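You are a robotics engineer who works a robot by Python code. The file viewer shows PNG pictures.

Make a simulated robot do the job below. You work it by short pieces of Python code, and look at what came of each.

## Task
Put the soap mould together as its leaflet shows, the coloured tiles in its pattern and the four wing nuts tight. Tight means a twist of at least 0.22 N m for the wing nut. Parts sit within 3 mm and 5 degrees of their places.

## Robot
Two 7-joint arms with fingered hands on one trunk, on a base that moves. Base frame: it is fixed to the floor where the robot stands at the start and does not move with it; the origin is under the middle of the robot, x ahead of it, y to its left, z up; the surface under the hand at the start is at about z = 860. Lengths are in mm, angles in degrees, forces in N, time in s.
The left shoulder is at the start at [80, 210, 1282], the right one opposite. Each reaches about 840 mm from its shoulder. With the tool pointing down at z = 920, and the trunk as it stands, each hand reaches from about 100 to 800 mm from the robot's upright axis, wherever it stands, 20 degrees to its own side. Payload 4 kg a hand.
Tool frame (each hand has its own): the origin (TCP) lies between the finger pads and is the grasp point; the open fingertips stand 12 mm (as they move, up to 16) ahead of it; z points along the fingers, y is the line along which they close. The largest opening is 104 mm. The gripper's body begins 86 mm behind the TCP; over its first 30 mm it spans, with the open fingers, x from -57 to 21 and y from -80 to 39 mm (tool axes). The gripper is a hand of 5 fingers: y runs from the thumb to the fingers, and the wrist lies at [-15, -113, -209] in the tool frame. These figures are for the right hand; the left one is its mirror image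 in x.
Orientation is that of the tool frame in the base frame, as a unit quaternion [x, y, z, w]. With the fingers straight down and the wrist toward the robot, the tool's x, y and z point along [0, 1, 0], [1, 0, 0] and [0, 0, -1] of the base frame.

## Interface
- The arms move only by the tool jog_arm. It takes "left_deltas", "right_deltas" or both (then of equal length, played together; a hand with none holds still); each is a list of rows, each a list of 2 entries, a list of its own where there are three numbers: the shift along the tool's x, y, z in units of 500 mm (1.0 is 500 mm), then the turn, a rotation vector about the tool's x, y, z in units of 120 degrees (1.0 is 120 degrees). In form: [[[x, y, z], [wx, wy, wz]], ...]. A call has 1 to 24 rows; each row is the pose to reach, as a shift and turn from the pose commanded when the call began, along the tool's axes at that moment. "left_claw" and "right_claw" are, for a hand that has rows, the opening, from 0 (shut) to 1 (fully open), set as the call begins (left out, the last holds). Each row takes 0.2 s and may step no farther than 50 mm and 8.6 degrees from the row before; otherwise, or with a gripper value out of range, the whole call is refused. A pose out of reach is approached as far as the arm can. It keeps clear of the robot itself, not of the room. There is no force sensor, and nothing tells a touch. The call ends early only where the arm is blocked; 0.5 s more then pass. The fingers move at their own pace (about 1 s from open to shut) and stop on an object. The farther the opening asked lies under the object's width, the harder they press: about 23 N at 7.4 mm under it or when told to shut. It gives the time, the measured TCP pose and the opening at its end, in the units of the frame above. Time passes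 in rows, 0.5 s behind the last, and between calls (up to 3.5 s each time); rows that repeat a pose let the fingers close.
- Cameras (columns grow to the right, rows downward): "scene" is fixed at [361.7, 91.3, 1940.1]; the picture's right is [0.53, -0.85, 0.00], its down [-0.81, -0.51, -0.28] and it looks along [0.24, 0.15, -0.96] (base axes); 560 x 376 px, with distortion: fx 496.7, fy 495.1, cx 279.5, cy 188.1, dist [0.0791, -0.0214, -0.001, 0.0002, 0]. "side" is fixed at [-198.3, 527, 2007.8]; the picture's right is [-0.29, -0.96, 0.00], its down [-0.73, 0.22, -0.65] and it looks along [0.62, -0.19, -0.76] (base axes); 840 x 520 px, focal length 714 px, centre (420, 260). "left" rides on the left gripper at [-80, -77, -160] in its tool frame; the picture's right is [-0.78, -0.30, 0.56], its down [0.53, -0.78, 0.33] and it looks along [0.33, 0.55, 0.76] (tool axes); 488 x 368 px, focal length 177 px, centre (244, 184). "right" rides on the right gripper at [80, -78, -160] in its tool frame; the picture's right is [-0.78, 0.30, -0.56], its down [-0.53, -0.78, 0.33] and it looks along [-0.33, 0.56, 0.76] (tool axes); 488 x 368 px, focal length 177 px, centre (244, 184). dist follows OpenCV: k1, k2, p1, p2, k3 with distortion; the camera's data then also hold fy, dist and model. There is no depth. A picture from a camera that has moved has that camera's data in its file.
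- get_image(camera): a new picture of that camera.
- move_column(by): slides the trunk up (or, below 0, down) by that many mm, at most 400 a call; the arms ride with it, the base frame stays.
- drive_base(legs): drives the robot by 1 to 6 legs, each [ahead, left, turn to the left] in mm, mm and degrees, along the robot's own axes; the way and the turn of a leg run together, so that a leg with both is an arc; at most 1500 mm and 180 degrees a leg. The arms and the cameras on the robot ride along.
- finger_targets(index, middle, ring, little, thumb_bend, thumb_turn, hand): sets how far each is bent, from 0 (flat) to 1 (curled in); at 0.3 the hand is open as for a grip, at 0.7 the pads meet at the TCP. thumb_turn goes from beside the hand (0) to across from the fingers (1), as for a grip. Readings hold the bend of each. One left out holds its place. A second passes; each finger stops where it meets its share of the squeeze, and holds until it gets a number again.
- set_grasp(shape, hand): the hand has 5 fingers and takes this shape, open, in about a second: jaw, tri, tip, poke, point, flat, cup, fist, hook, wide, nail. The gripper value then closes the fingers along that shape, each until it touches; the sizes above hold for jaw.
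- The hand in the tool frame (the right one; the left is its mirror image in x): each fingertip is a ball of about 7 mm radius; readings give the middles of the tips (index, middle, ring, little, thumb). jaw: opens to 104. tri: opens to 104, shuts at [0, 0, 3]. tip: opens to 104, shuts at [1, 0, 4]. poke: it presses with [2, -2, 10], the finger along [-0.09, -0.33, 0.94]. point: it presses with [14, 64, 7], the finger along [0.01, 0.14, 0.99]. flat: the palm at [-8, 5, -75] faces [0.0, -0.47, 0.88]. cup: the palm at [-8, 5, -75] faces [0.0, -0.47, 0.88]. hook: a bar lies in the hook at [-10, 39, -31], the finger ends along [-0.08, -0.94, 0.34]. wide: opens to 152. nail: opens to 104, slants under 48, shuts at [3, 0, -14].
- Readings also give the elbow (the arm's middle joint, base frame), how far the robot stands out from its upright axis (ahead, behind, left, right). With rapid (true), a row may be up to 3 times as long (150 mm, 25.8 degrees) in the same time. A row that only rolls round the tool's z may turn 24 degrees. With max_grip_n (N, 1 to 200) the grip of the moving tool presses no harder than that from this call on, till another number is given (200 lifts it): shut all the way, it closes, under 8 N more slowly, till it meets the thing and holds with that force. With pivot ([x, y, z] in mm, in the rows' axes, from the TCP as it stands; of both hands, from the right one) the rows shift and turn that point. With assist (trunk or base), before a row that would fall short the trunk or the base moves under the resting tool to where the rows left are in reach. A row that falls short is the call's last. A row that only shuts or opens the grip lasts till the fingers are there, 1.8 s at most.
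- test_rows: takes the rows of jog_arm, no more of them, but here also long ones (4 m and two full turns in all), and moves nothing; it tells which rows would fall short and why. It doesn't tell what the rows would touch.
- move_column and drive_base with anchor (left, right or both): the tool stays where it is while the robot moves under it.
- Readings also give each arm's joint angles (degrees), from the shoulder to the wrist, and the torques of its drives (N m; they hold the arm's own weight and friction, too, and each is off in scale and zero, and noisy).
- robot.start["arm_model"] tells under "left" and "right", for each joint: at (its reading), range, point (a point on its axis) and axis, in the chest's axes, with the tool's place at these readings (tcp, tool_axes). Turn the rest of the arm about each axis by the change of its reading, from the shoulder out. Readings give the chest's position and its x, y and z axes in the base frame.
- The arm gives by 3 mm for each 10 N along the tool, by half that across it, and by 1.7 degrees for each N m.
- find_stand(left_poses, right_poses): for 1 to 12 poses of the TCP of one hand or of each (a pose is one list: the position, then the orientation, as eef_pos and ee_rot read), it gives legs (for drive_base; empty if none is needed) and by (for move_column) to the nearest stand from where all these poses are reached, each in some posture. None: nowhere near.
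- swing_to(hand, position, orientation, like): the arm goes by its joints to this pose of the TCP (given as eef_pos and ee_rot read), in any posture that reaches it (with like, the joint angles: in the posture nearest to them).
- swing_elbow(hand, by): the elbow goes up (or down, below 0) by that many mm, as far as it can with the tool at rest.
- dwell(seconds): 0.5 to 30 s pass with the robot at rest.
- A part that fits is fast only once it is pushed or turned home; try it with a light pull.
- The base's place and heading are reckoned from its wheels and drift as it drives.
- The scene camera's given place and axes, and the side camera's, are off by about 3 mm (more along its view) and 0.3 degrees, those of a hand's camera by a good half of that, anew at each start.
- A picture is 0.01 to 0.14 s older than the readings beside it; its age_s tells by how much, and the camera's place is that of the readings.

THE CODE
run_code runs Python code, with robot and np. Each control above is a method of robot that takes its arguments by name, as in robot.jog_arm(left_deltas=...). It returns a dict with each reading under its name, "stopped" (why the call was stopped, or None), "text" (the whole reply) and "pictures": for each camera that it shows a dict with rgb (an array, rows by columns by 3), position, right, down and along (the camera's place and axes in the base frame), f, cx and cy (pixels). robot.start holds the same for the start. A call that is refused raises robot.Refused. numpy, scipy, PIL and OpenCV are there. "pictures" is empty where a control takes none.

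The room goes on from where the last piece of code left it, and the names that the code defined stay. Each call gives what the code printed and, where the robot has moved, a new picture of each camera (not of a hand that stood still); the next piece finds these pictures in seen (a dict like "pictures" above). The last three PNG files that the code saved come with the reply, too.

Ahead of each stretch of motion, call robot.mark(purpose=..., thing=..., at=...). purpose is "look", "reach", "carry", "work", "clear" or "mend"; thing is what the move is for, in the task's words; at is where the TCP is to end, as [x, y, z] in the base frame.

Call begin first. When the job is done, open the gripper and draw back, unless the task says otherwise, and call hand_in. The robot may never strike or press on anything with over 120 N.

Request:
begin()

```text
The code runs in /workdir/runs/start0.
time: 0.0
left_eef_pos: [327.8, 330.3, 1182.7]
left_ee_rot: [0.707, 0.707, -0.001, 0.001]
left_grip_width: 103.8
left_shape: jaw
left_bend: [0.3, 0.3, 0.3, 0.3, 0.3, 0.97]
left_fingertips: [[-6.0, 58.8, 3.5], [10.5, 58.5, 3.9], [28.6, 59.7, 0.5], [42.6, 56.9, -18.8], [-0.4, -58.8, 2.4]]
left_joint angles: [-97.1, -66.5, 145.1, 129.9, 80.7, -115.3, 25.6]
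left_joint torques: [0.13, -8.96, 2.38, -1.29, -0.4, 0.79, -0.09]
left_elbow: [100.9, 479.5, 1144.3]
right_eef_pos: [491.5, -20.8, 1148.5]
right_ee_rot: [0.707, 0.707, -0.001, 0.0]
right_grip_width: 103.5
right_shape: jaw
right_bend: [0.3, 0.3, 0.3, 0.3, 0.3, 0.97]
right_fingertips: [[5.8, 58.2, 2.9], [-11.1, 59.2, 4.5], [-27.7, 59.2, 0.7], [-43.0, 56.7, -19.0], [-0.5, -58.2, 2.1]]
right_joint angles: [-50.8, 56.3, 26.4, 100.9, -41.1, -109.8, -1.2]
right_joint torques: [-0.36, 9.51, -3.85, 2.29, 0.08, 0.91, -0.06]
right_elbow: [225.3, -19.6, 1099.8]
trunk travel left (down, up): [-657.0, 183.0]
robot x, y, heading: [4.6, -0.8, 0.4]
stands out: [568.0, 270.0, 551.0, 299.0]
chest position: [1.6, 2.3, 1281.6]
chest axes: [[1.0, 0.0, -0.0019], [0.0, 1.0, -0.0016], [0.0019, 0.0016, 1.0]]
at 0 s; pictures: scene, right, left, side
```

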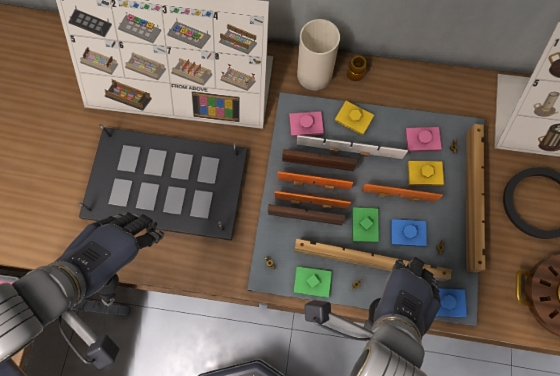

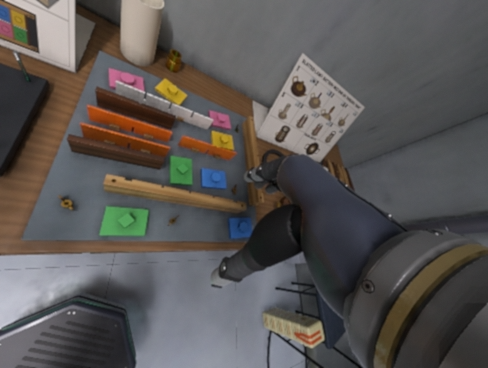

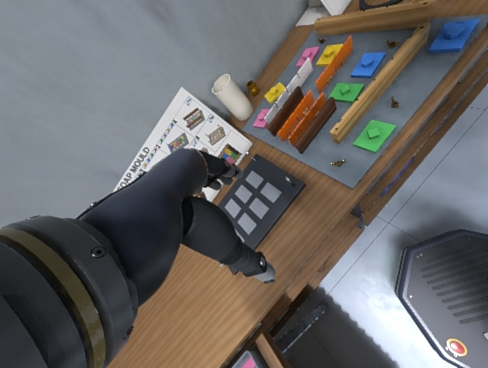

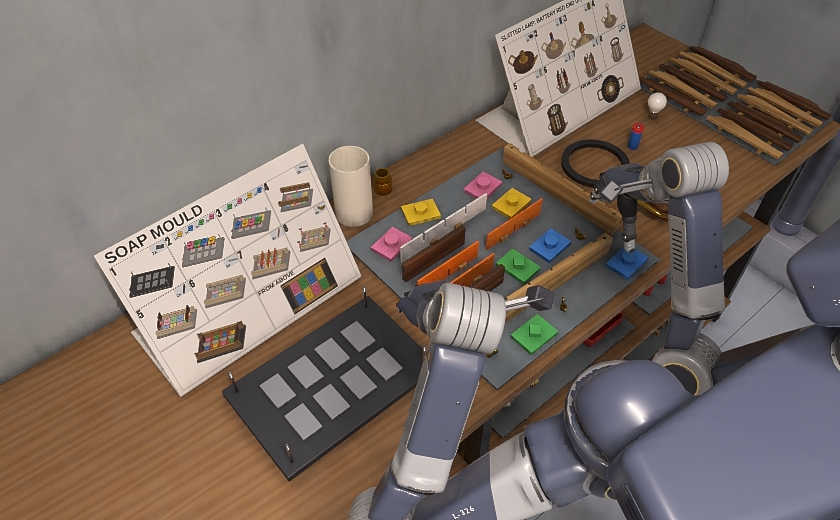

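```python
from PIL import Image
import cv2, os
print(robot.start.keys())
print(robot.start['arm_model'])
P=robot.start['pictures']
for k,v in P.items():
    print(k,{a:(b if a!='rgb' else b.shape) for a,b in v.items()})
def crop(img,x0,y0,x1,y1,s,name):
    im=Image.fromarray(img[y0:y1,x0:x1]).resize((int((x1-x0)*s),int((y1-y0)*s)),Image.LANCZOS); im.save(name)
crop(P['side']['rgb'],90,135,370,400,5,'a.png')
crop(P['scene']['rgb'],50,0,280,140,6,'b.png')
crop(P['scene']['rgb'],240,80,500,335,5,'c.png')
print(os.getcwd(),os.listdir('.'))
```

```text
dict_keys(['stopped', 'text', 'time', 'left_eef_pos', 'left_ee_rot', 'left_grip_width', 'left_shape', 'left_bend', 'left_fingertips', 'left_joint angles', 'left_joint torques', 'left_elbow', 'right_eef_pos', 'right_ee_rot', 'right_grip_width', 'right_shape', 'right_bend', 'right_fingertips', 'right_joint angles', 'right_joint torques', 'right_elbow', 'trunk travel left (down, up)', 'robot x, y, heading', 'stands out', 'chest position', 'chest axes', 'pictures', 'arm_model'])
{'left': {'at': [-97.14, -66.55, 145.11, 129.87, 80.68, -115.28, 25.59], 'range': [[-107.0, 107.0], [-66.0, 124.0], [-147.0, 147.0], [2.0, 147.0], [-164.0, 164.0], [-115.0, 115.0], [-172.0, 172.0]], 'point': [[77.4, 207.9, 70.6], [77.5, 208.0, 0.6], [87.9, 290.0, -35.1], [99.9, 476.2, -133.4], [127.9, 421.5, -57.0], [207.9, 341.8, 112.9], [250.2, 341.8, 57.1]], 'axis': [[-0.0019, -0.0016, 1.0], [-0.9922, 0.1243, -0.0017], [-0.1148, -0.9109, 0.3963], [0.7866, -0.3271, -0.5238], [-0.3921, 0.3908, -0.8328], [-0.3434, -0.902, -0.2616], [-0.6043, -0.0011, 0.7968]], 'slides': [False, False, False, False, False, False, False], 'tcp': [322.1, 327.0, -96.0], 'tool_axes': [[-0.0008, 1.0, 0.0007], [1.0, 0.0008, 0.0031], [0.0031, 0.0007, -1.0]]}, 'right': {'at': [-50.79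, 56.29, 26.4, 100.93, -41.13, -109.78, -1.19], 'range': [[-107.0, 107.0], [-66.0, 124.0], [-147.0, 147.0], [2.0, 147.0], [-164.0, 164.0], [-115.0, 115.0], [-172.0, 172.0]], 'point': [[77.4, -212.1, 69.9], [77.5, -212.0, -0.1], [125.0, -153.9, -49.9], [222.5, -20.5, -180.9], [262.0, -35.6, -92.5], [373.3, -39.9, 78.5], [415.6, -39.8, 22.7]], 'axis': [[0.0019, 0.0016, -1.0], [0.7748, -0.6322, 0.0005], [0.5269, 0.6454, -0.553], [0.5387, -0.7569, -0.37], [0.5455, -0.0213, 0.8378], [-0.0165, -0.9998, -0.0146], [0.6039, 0.0017, -0.797]], 'slides': [False, False, False, False, False, False, False], 'tcp': [487.3, -24.5, -130.4], 'tool_axes': [[0.0, 1.0, 0.0021], [1.0, 0.0, 0.0027], [0.0027, 0.0021, -1.0]]}}
scene {'position': array([ 361.7,   91.3, 1940.1]), 'right': array([ 0.5294, -0.8484,  0.    ]), 'down': array([-0.8135, -0.5076, -0.2838]), 'along': array([ 0.2407,  0.1502, -0.9589]), 'f': 496.7, 'cx': 279.5, 'cy': 188.1, 'fy': 495.1, 'dist': array([ 0.0791, -0.0214, -0.001 ,  0.0002,  0.    ]), 'model': 'radial', 'age_s': 0.028, 'rgb': (376, 560, 3)}
right {'position': array([ 413.4,   59.6, 1309. ]), 'right': array([ 0.2966, -0.7756,  0.5572]), 'down': array([-0.7773, -0.535 , -0.3309]), 'along': array([ 0.5548, -0.335 , -0.7616]), 'f': 176.8, 'cx': 244.0, 'cy': 184.0, 'age_s': 0.039, 'rgb': (368, 488, 3)}
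left {'position': array([ 249.3,  252.4, 1343.2]), 'right': array([-0.2957, -0.7776, -0.555 ]), 'down': array([-0.7777,  0.5333, -0.3329]), 'along': array([ 0.5548,  0.3331, -0.7624]), 'f': 176.8, 'cx': 244.0, 'cy': 184.0, 'age_s': 0.053, 'rgb': (368, 488, 3)}
side {'position': array([-198.3,  527. , 2007.8]), 'right': array([-0.2909, -0.9568,  0.    ]), 'down': array([-0.7278,  0.2213, -0.649 ]), 'along': array([ 0.621 , -0.1888, -0.7607]), 'f': 714.3, 'cx': 420.0, 'cy': 260.0, 'age_s': 0.025, 'rgb': (520, 840, 3)}
/workdir/runs/start0 ['now.json', '.link', '.new', 'a.png', '.mark', 'c.png', '.shown', 'printed.txt', 'pics', 'b.png']
at 0 s; pictures: a.png, b.png, c.png
```

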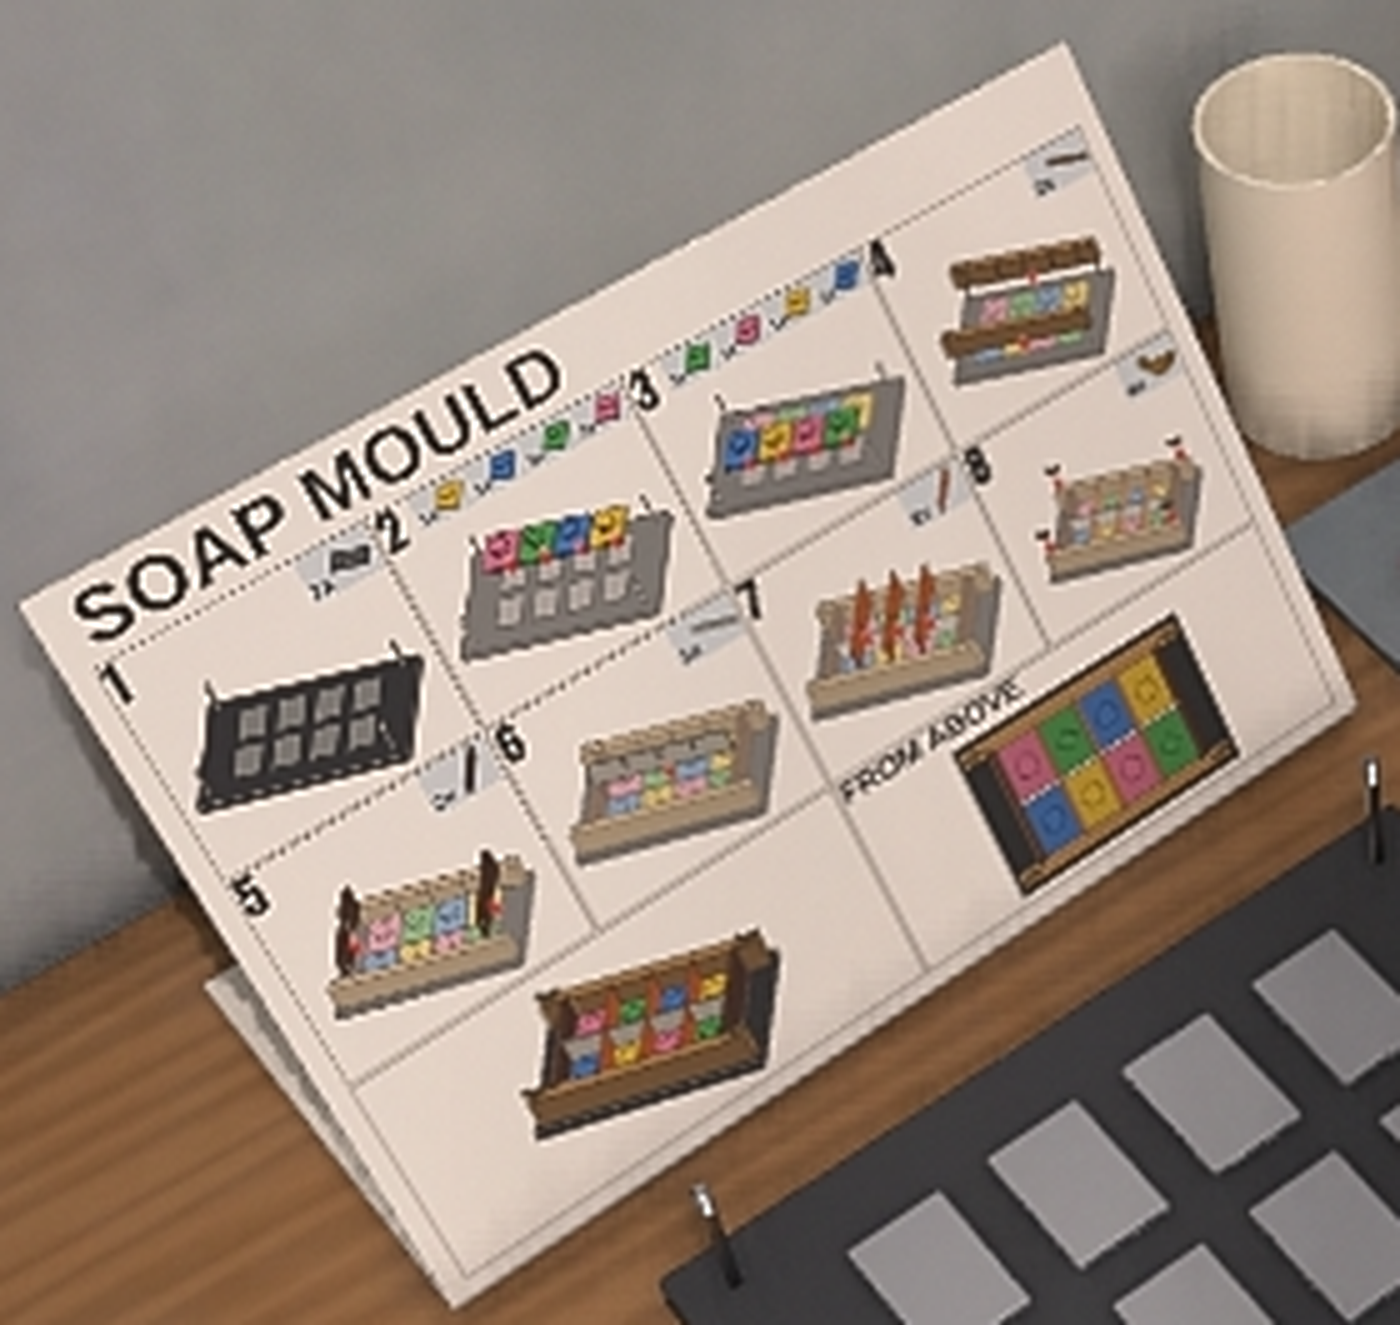

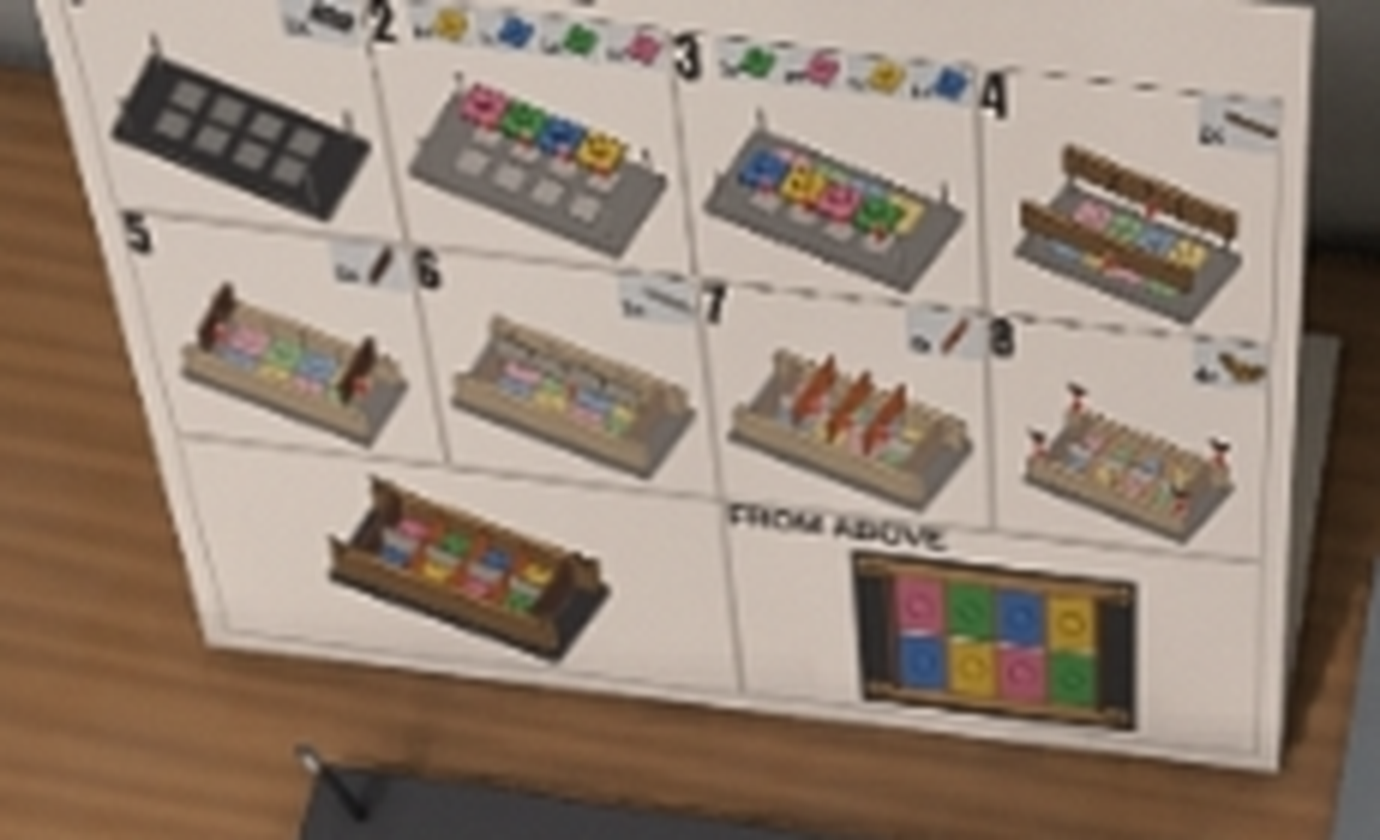

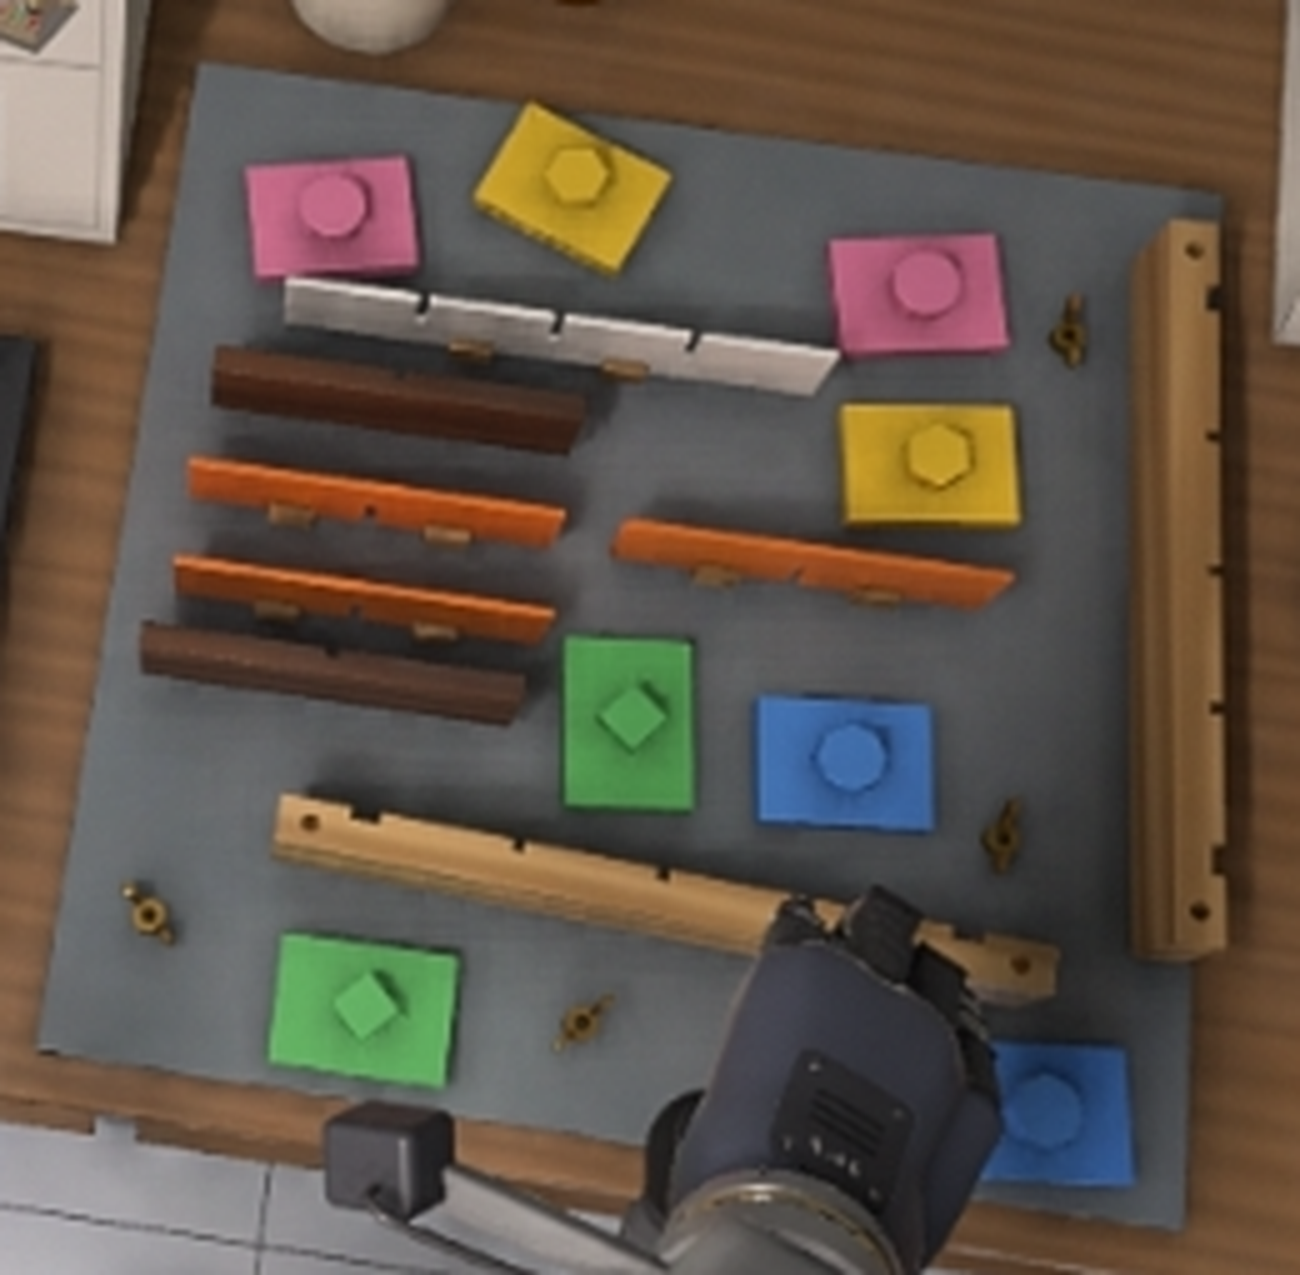

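```python
def grab(cam,n=6):
    acc=None
    for i in range(n):
        r=robot.get_image(camera=cam)
        p=r['pictures'][cam]
        acc=p['rgb'].astype(float) if acc is None else acc+p['rgb']
    q=dict(p); q['rgb']=np.clip(acc/n+0.5,0,255).astype(np.uint8); q['f32']=acc/n
    return q,r
S0={}
for c in ['scene','side','left','right']:
    S0[c],r=grab(c,8)
print(r['text'][:500])
def proj(c,X):
    X=np.atleast_2d(np.array(X,float))-c['position']
    x=X@c['right'];y=X@c['down'];z=X@c['along']
    x=x/z;y=y/z
    if 'dist' in c:
        k1,k2,p1,p2,k3=c['dist'];r2=x*x+y*y
        f=1+k1*r2+k2*r2*r2+k3*r2**3
        x,y=x*f+2*p1*x*y+p2*(r2+2*x*x), y*f+p1*(r2+2*y*y)+2*p2*x*y
    return np.stack([c['f']*x+c['cx'],c.get('fy',c['f'])*y+c['cy']],1)
def ray(c,uv):
    u,v=uv
    x=(u-c['cx'])/c['f'];y=(v-c['cy'])/c.get('fy',c['f'])
    if 'dist' in c:
        K=np.eye(3)
        x,y=cv2.undistortPoints(np.array([[[x,y]]],float),K,np.array(c['dist'],float))[0,0]
    d=c['right']*x+c['down']*y+c['along']
    return d/np.linalg.norm(d)
def onz(c,uv,z):
    d=ray(c,uv); return c['position']+d*(z-c['position'][2])/d[2]
def tri(obs):
    A=np.zeros((3,3));b=np.zeros(3)
    for c,uv in obs:
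        d=ray(c,uv);M=np.eye(3)-np.outer(d,d);A+=M;b+=M@c['position']
    X=np.linalg.solve(A,b)
    return X,[np.round(proj(c,X)[0]-uv,1) for c,uv in obs]
from PIL import ImageDraw
def zoom(c,x0,y0,x1,y1,s,name,step=10,pts=None,gain=1.0,gam=1.0):
    img=c['rgb'] if isinstance(c,dict) else c
    sub=img[y0:y1,x0:x1].astype(float)
    sub=np.clip(255*(sub*gain/255)**gam,0,255).astype(np.uint8)
    im=Image.fromarray(sub).resize((int(sub.shape[1]*s),int(sub.shape[0]*s)),Image.BICUBIC)
    d=ImageDraw.Draw(im)
    for x in range((x0//step+1)*step,x1,step):
        X=(x-x0+0.5)*s; d.line([X,0,X,8],fill=(255,255,0)); d.text((X+2,8),str(x),fill=(255,255,0))
    for y in range((y0//step+1)*step,y1,step):
        Y=(y-y0+0.5)*s; d.line([0,Y,8,Y],fill=(255,255,0)); d.text((10,Y-4),str(y),fill=(255,255,0))
    if pts is not None:
        for p in pts:
            X=(p[0]-x0+0.5)*s;Y=(p[1]-y0+0.5)*s
            d.line([X-4,Y,X+4,Y],fill=(255,0,0));d.line([X,Y-4,X,Y+4],fill=(255,0,0))
    im.save(name)
zoom(S0['scene'],70,110,260,250,7,'a.png',gam=0.7)
zoom(S0['side'],210,275,430,490,6,'b.png',gam=0.7)
zoom(S0['side'],340,135,670,395,4.5,'c.png')
```

```text
taken
at 0 s; pictures: a.png, b.png, c.png
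```

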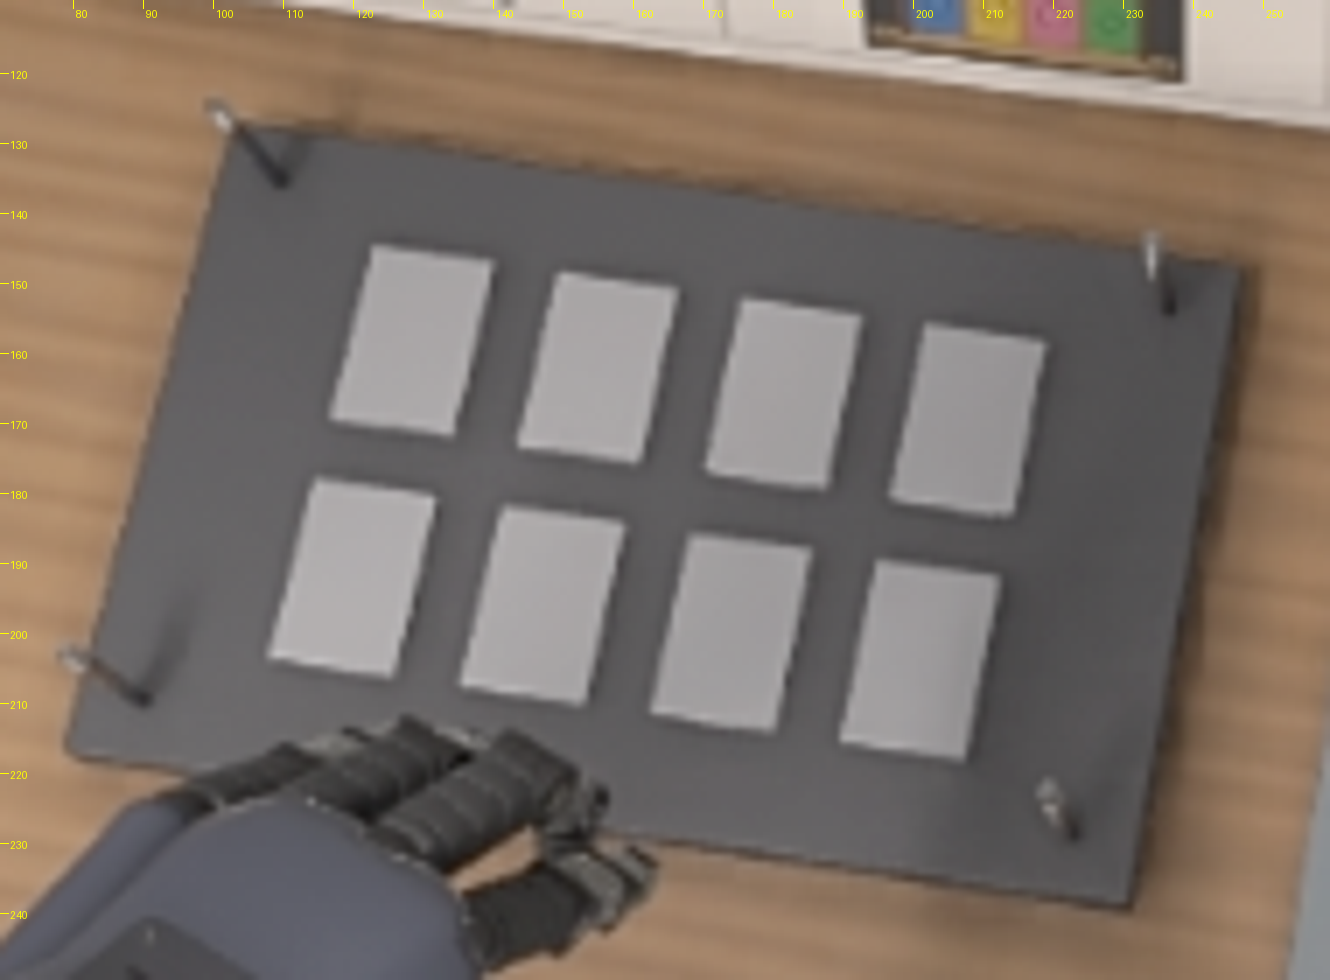

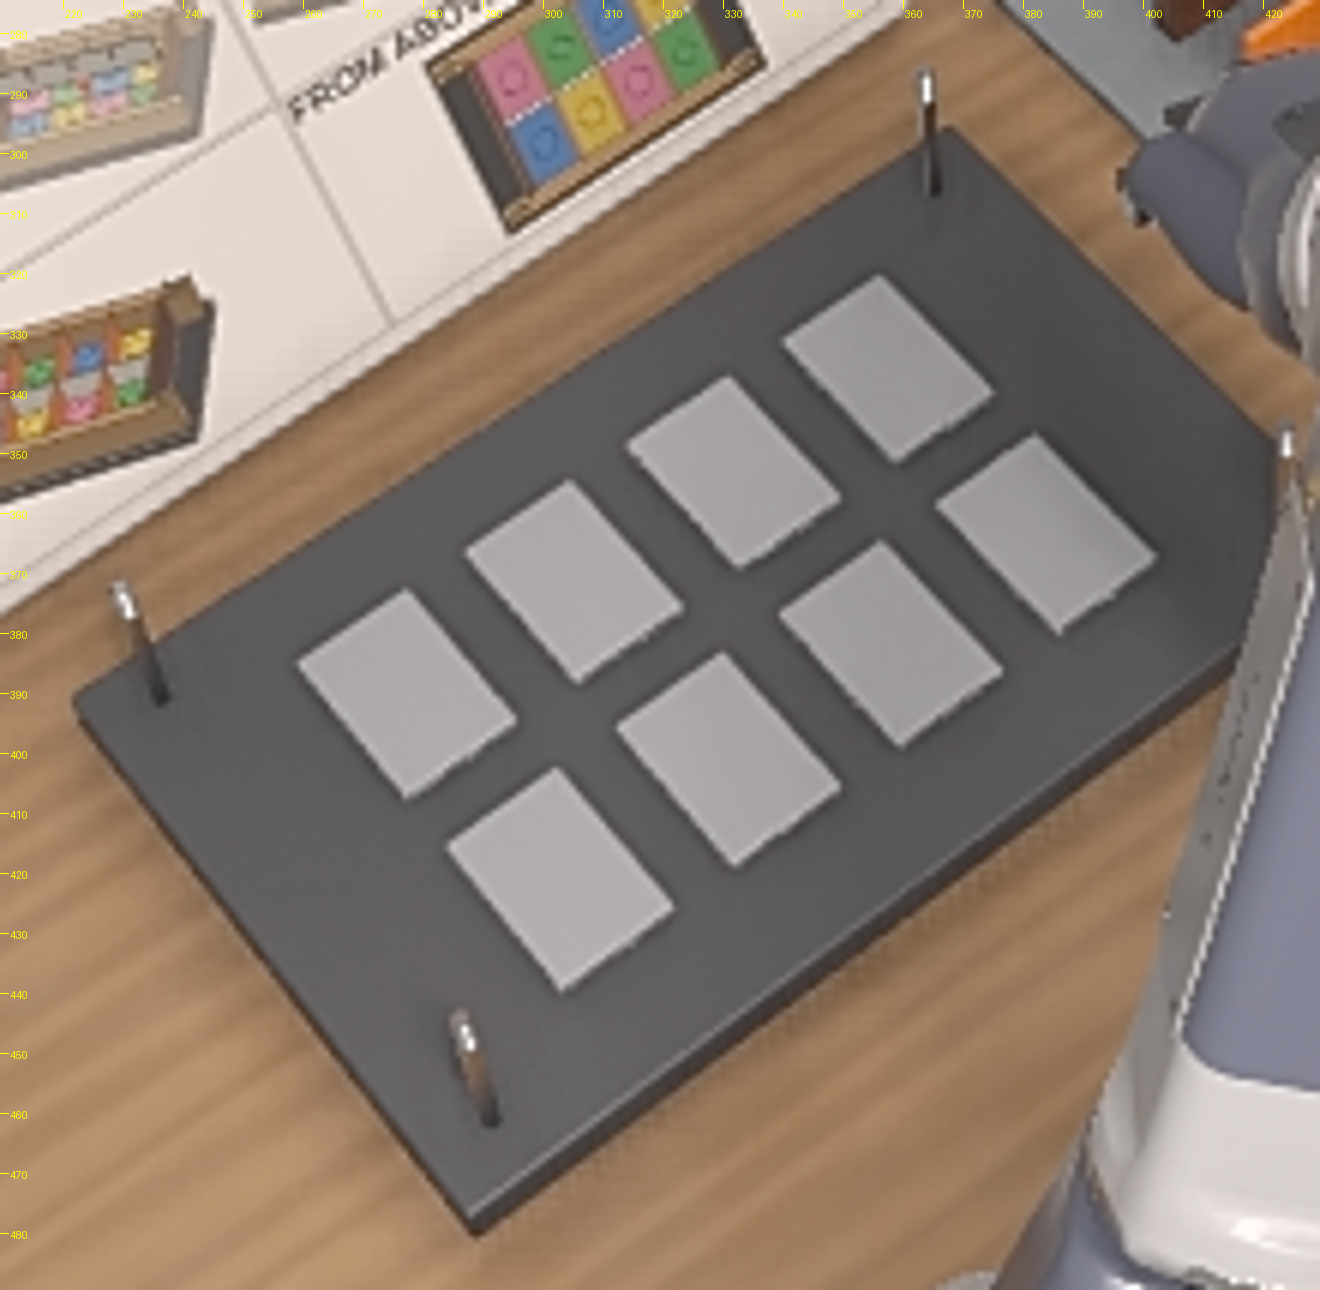

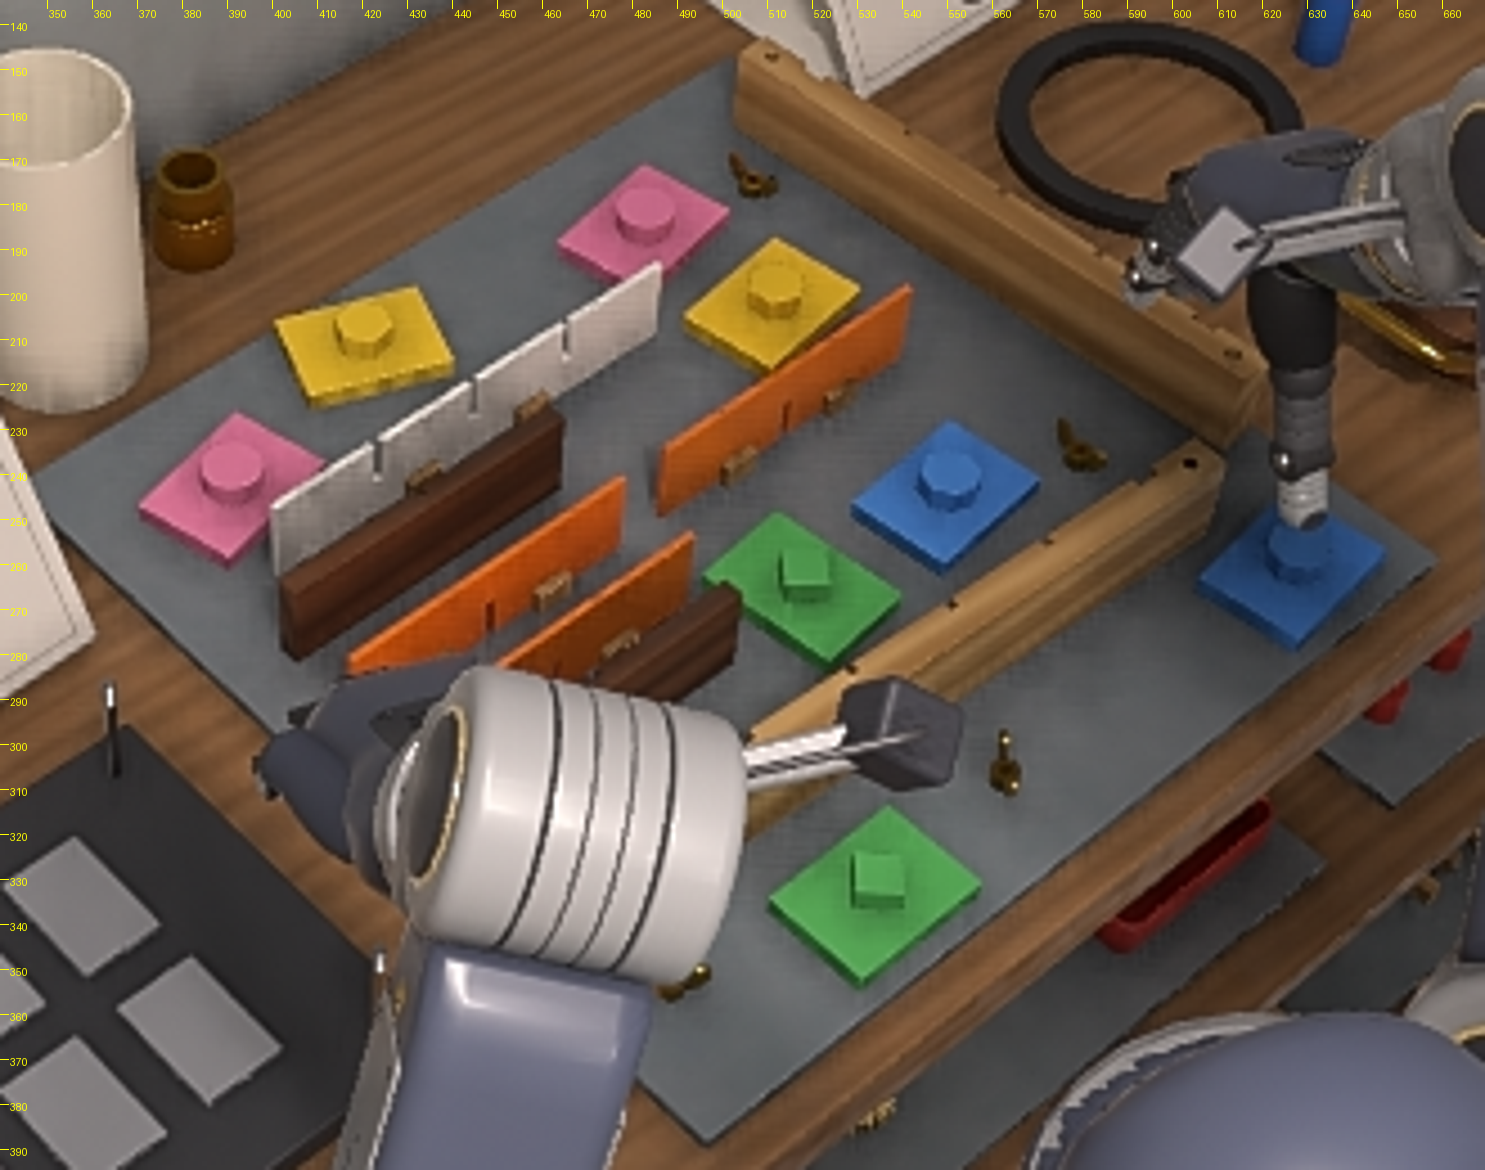

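```python
from scipy.ndimage import map_coordinates, gaussian_filter
def fimg(c): return c['f32'] if 'f32' in c else c['rgb'].astype(float)
def samp(img,pts):
    pts=np.asarray(pts); sh=pts.shape[:-1]; p=pts.reshape(-1,2)
    return np.stack([map_coordinates(img[...,k],[p[:,1],p[:,0]],order=1,mode='nearest') for k in range(3)],-1).reshape(*sh,3)
def edge_pts(c,a,b,w=2.5,n=None,t0=0.15,t1=0.85):
    img=fimg(c);a=np.array(a,float);b=np.array(b,float)
    L=np.linalg.norm(b-a);d=(b-a)/L;nn=np.array([-d[1],d[0]])
    n=n or max(5,int(L))
    ts=np.linspace(t0,t1,n);ss=np.arange(-w,w+0.01,0.1)
    G=a+ts[:,None,None]*(b-a)+ss[None,:,None]*nn
    V=samp(img,G)
    g=np.linalg.norm(V[:,6:]-V[:,:-6],axis=2); sm=ss[3:-3]
    g=np.maximum(g-0.5*g.max(1,keepdims=True),0)
    s=(g*sm).sum(1)/np.maximum(g.sum(1),1e-6)
    return a+ts[:,None]*(b-a)+s[:,None]*nn
def fitline(p):
    for it in range(2):
        m=p.mean(0);d=np.linalg.svd(p-m)[2][0];r=(p-m)@np.array([-d[1],d[0]])
        k=np.abs(r)<max(0.3,2*r.std()); p=p[k]
    return m,d
def isect(l1,l2):
    t=np.linalg.solve(np.array([l1[1],-l2[1]]).T,l2[0]-l1[0]);return l1[0]+t[0]*l1[1]
def refine_poly(c,poly,w=2.5,its=2):
    poly=np.array(poly,float)
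    for it in range(its):
        ls=[fitline(edge_pts(c,poly[i],poly[(i+1)%len(poly)],w)) for i in range(len(poly))]
        poly=np.array([isect(ls[i-1],ls[i]) for i in range(len(poly))])
    return poly
def Z(x0,y0,s,pts): return np.array(pts,float)/s+np.array([x0,y0])-0.5
sc=Z(70,110,7,[[372,245],[495,261],[455,437],[329,418], [557,271],[679,289],[641,464],[516,446], [741,297],[862,316],[828,490],[704,471],[924,323],[1046,342],[1014,517],[889,497],
 [314,478],[437,496],[395,679],[268,659],[501,505],[626,523],[586,706],[459,686],[689,533],[812,549],[775,733],[649,713],[877,559],[1001,576],[966,760],[839,741]]).reshape(8,4,2)
sd=Z(210,275,6,[[296,662],[406,589],[517,719],[406,799],[464,551],[570,479],[684,607],[578,684],[625,445],[729,375],[842,497],[740,569],[782,341],[880,274],[995,392],[896,463],
 [446,846],[556,767],[675,908],[562,991],[615,727],[723,652],[842,787],[735,866],[778,614],[881,540],[1004,672],[900,748],[935,504],[1035,434],[1158,556],[1059,635]]).reshape(8,4,2)
pad_sc=np.array([refine_poly(S0['scene'],p) for p in sc]);pad_sd=np.array([refine_poly(S0['side'],p) for p in sd])
np.set_printoptions(suppress=True,precision=1,linewidth=160)
PX=[]
for i in range(8):
    Xs=[]
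    for j in range(4):
        X,e=tri([(S0['scene'],pad_sc[i,j]),(S0['side'],pad_sd[i,j])]);Xs.append(X)
    Xs=np.array(Xs);PX.append(Xs)
    print(i,Xs.mean(0),e,[round(np.linalg.norm(Xs[j]-Xs[(j+1)%4]),1) for j in range(4)])
PX=np.array(PX)
for nm,a,b in [('studbase FL',[283,183],[161,702]),('studtop FL',[214,106],[120,586]),('base FR',[1169,312],[935,192]),('top FR',[1150,236],[926,72]),('base NL',[145,702],[490,1122]),('top NL',[66,655],[459,1016]),('top NR',[1046,783],[1286,430]),('corner FL',[234,124],[73,699]),('corner FR',[1244,266],[949,128]),('corner NL',[64,747],[471,1214])]:
    print(nm,*tri([(S0['scene'],Z(70,110,7,a)),(S0['side'],Z(210,275,6,b))]))
zoom(S0['right'],0,30,290,260,5,'a.png')
zoom(S0['left'],200,0,488,260,5,'b.png')
```

```text
0 [507.1 583.  876.6] [array([0.2, 0.8]), array([-0.8, -0.5])] [np.float64(39.9), np.float64(59.5), np.float64(39.7), np.float64(60.3)]
1 [531.2 527.6 876.8] [array([0.2, 0.8]), array([-0.9, -0.5])] [np.float64(39.9), np.float64(59.7), np.float64(39.6), np.float64(60.3)]
2 [555.3 472.2 876.9] [array([0.2, 0.8]), array([-0.8, -0.5])] [np.float64(39.8), np.float64(60.2), np.float64(39.5), np.float64(60.7)]
3 [579.2 416.8 877. ] [array([0.2, 0.6]), array([-0.6, -0.4])] [np.float64(39.4), np.float64(60.1), np.float64(40.2), np.float64(60.3)]
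4 [433.3 550.8 876.7] [array([0.3, 0.9]), array([-1. , -0.6])] [np.float64(39.6), np.float64(60.5), np.float64(39.8), np.float64(59.9)]
5 [457.4 495.4 876.6] [array([0.2, 0.8]), array([-0.9, -0.5])] [np.float64(39.7), np.float64(60.3), np.float64(39.7), np.float64(59.6)]
6 [481.3 440.  876.9] [array([0.2, 0.8]), array([-0.9, -0.5])] [np.float64(39.6), np.float64(61.0), np.float64(39.6), np.float64(59.9)]
7 [505.4 384.7 877.1] [array([0.2, 0.6]), array([-0.7, -0.4])] [np.float64(40.0), np.float64(60.7), np.float64(39.4), np.float64(59.7)]
studbase FL [530.  654.9 869.1] [array([0.2, 0.7]), array([-0.8, -0.5])]
studtop FL [529.1 653.6 935.5] [array([0.2, 0.6]), array([-0.6, -0.4])]
base FR [646.3 384.5 871. ] [array([0.1, 0.5]), array([-0.5, -0.3])]
top FR [646.  384.5 936.1] [array([0.3, 1. ]), array([-1. , -0.6])]
base NL [367.1 583.7 870.1] [array([0.2, 0.6]), array([-0.7, -0.5])]
top NL [366.5 582.5 935.5] [array([0.1, 0.3]), array([-0.3, -0.2])]
top NR [485.  314.9 933.2] [array([0.4, 1.4]), array([-1.5, -0.8])]
corner FL [538.  680.1 870.5] [array([0.3, 0.8]), array([-0.9, -0.6])]
corner FR [673.6 373.2 867.6] [array([0.2, 0.6]), array([-0.6, -0.4])]
corner NL [342.  594.2 871.3] [array([0.3, 1.1]), array([-1.3, -0.8])]
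at 0 s; pictures: a.png, b.png
```

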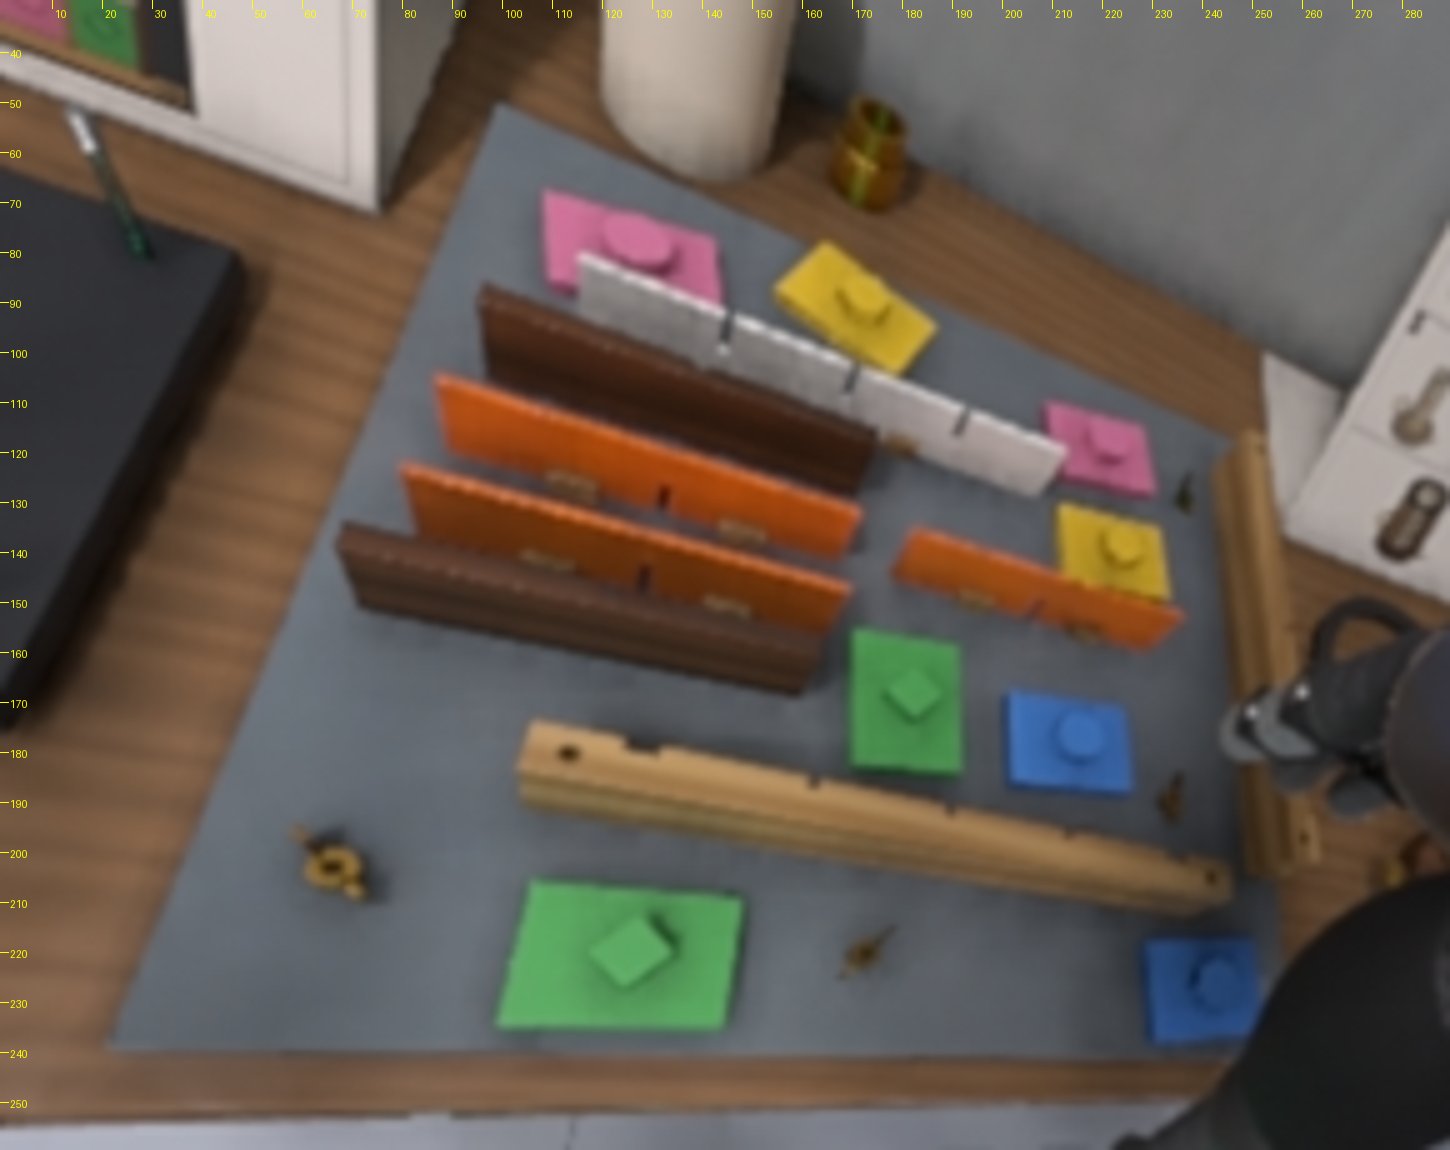

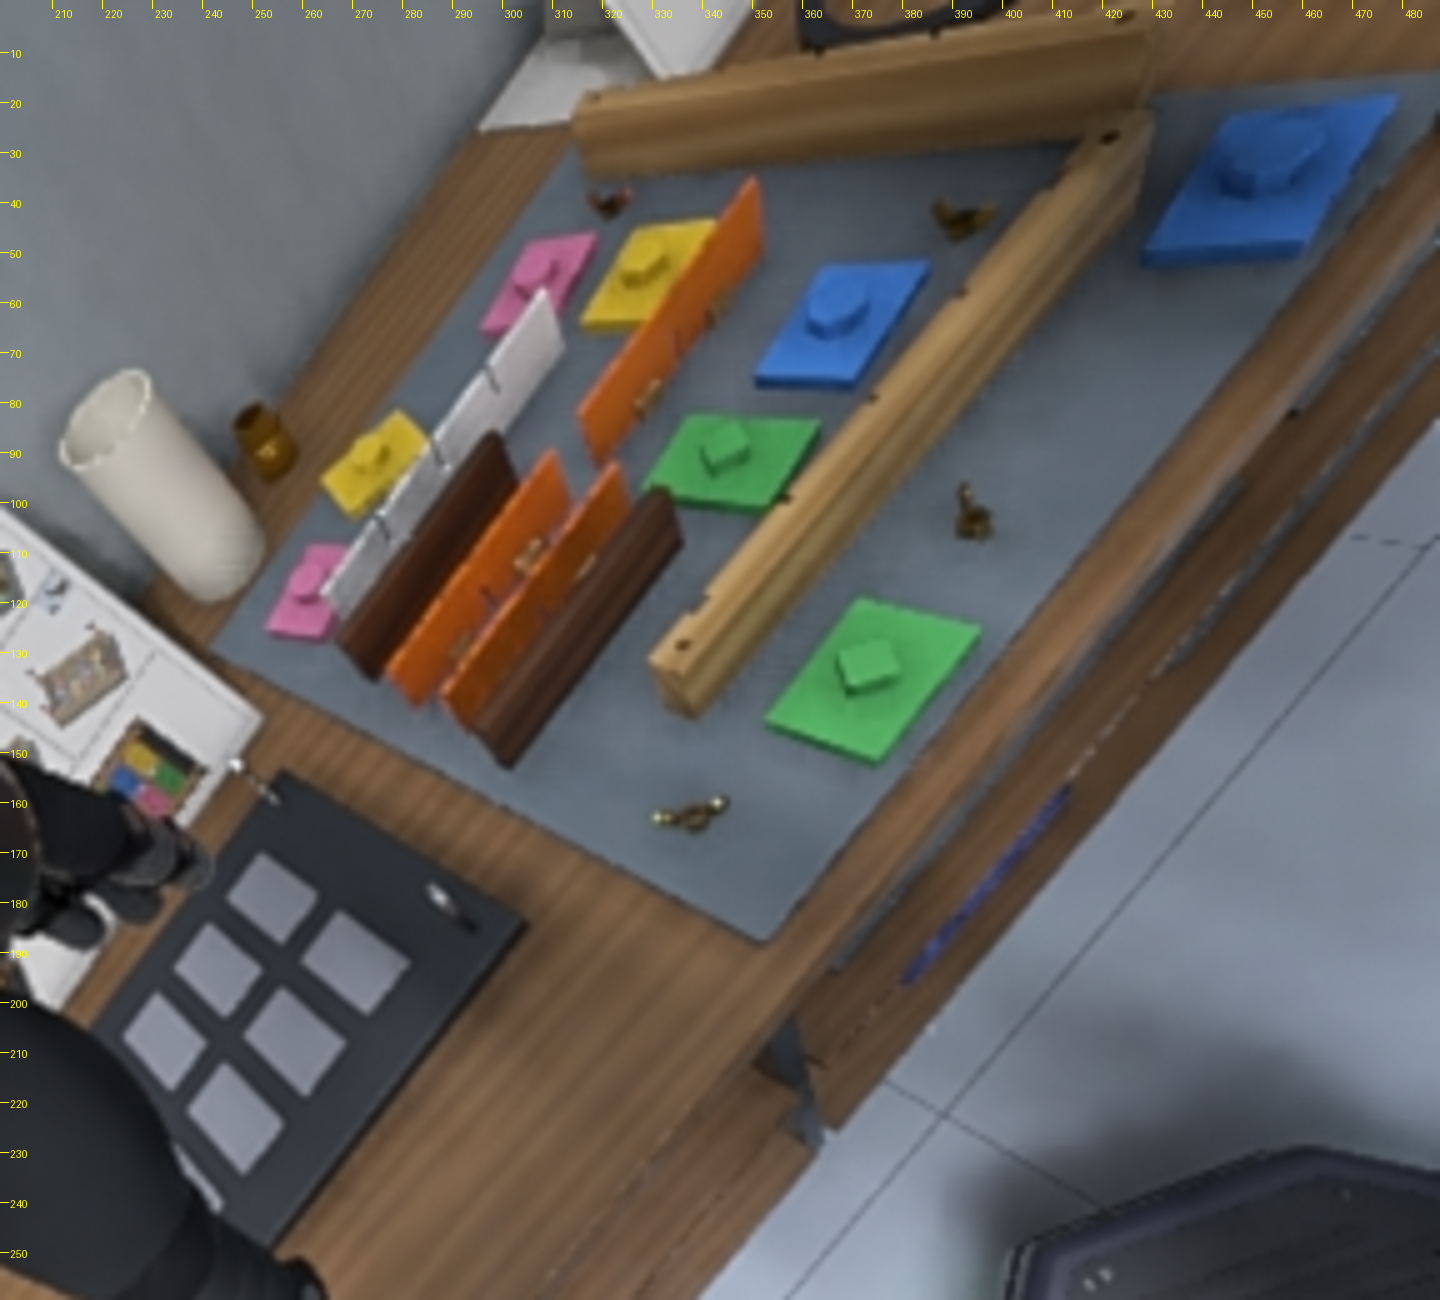

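```python
from scipy.spatial.transform import Rotation as Rot
from scipy.optimize import least_squares
C0=PX.reshape(-1,3).mean(0); 
dv=(PX[:4].mean((0,1))-PX[4:].mean((0,1))); du=(PX[[0,4]].mean((0,1))-PX[[3,7]].mean((0,1)))
print(C0,np.degrees(np.arctan2(dv[1],dv[0])),np.degrees(np.arctan2(du[1],du[0]))-90,np.linalg.norm(dv),np.linalg.norm(du)/3)
TH=np.radians(23.5)
def Rz(a): return np.array([[np.cos(a),-np.sin(a),0],[np.sin(a),np.cos(a),0],[0,0,1]])
def toT(X): return (np.array(X)-[C0[0],C0[1],0])@Rz(TH)
def fromT(X): return np.array(X)@Rz(TH).T+[C0[0],C0[1],0]
def ortho(c,z,a0,a1,b0,b1,s,name=None,gam=1.0):
    A=np.arange(a1,a0,-1/s);B=np.arange(b1,b0,-1/s)
    G=np.stack([*np.meshgrid(A,B,indexing='ij'),np.full((len(A),len(B)),z)],-1)
    uv=proj(c,fromT(G.reshape(-1,3))).reshape(len(A),len(B),2).astype(np.float32)
    im=cv2.remap(fimg(c).astype(np.float32),uv[...,0],uv[...,1],cv2.INTER_CUBIC)
    im=Image.fromarray((255*np.clip(im/255,0,1)**gam).astype(np.uint8));d=ImageDraw.Draw(im)
    st=20 if s<5 else 10
    for a in range(int(np.ceil(a0/st))*st,int(a1),st):
        Y=(a1-a)*s;d.line([0,Y,8,Y],fill=(255,255,0));d.text((10,Y-4),str(a),fill=(255,255,0))
    for b in range(int(np.ceil(b0/st))*st,int(b1),st):
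        X=(b1-b)*s;d.line([X,0,X,8],fill=(255,255,0));d.text((X-8,10),str(b),fill=(255,255,0))
    if name: im.save(name)
    return im
ortho(S0['scene'],868,-280,320,-750,220,1.5,'a.png')
zoom(S0['scene'],260,90,390,240,10,'b.png',gam=0.8)
zoom(S0['scene'],350,110,500,290,8,'c.png',gam=0.8)
print(toT([0,0,0]))
```

```text
[506.3 483.8 876.8] 23.563615460303 23.455357197843313 80.57800061330487 60.36854737796539
[-657.2 -241.8    0. ]
at 0 s; pictures: a.png, b.png, c.png
```

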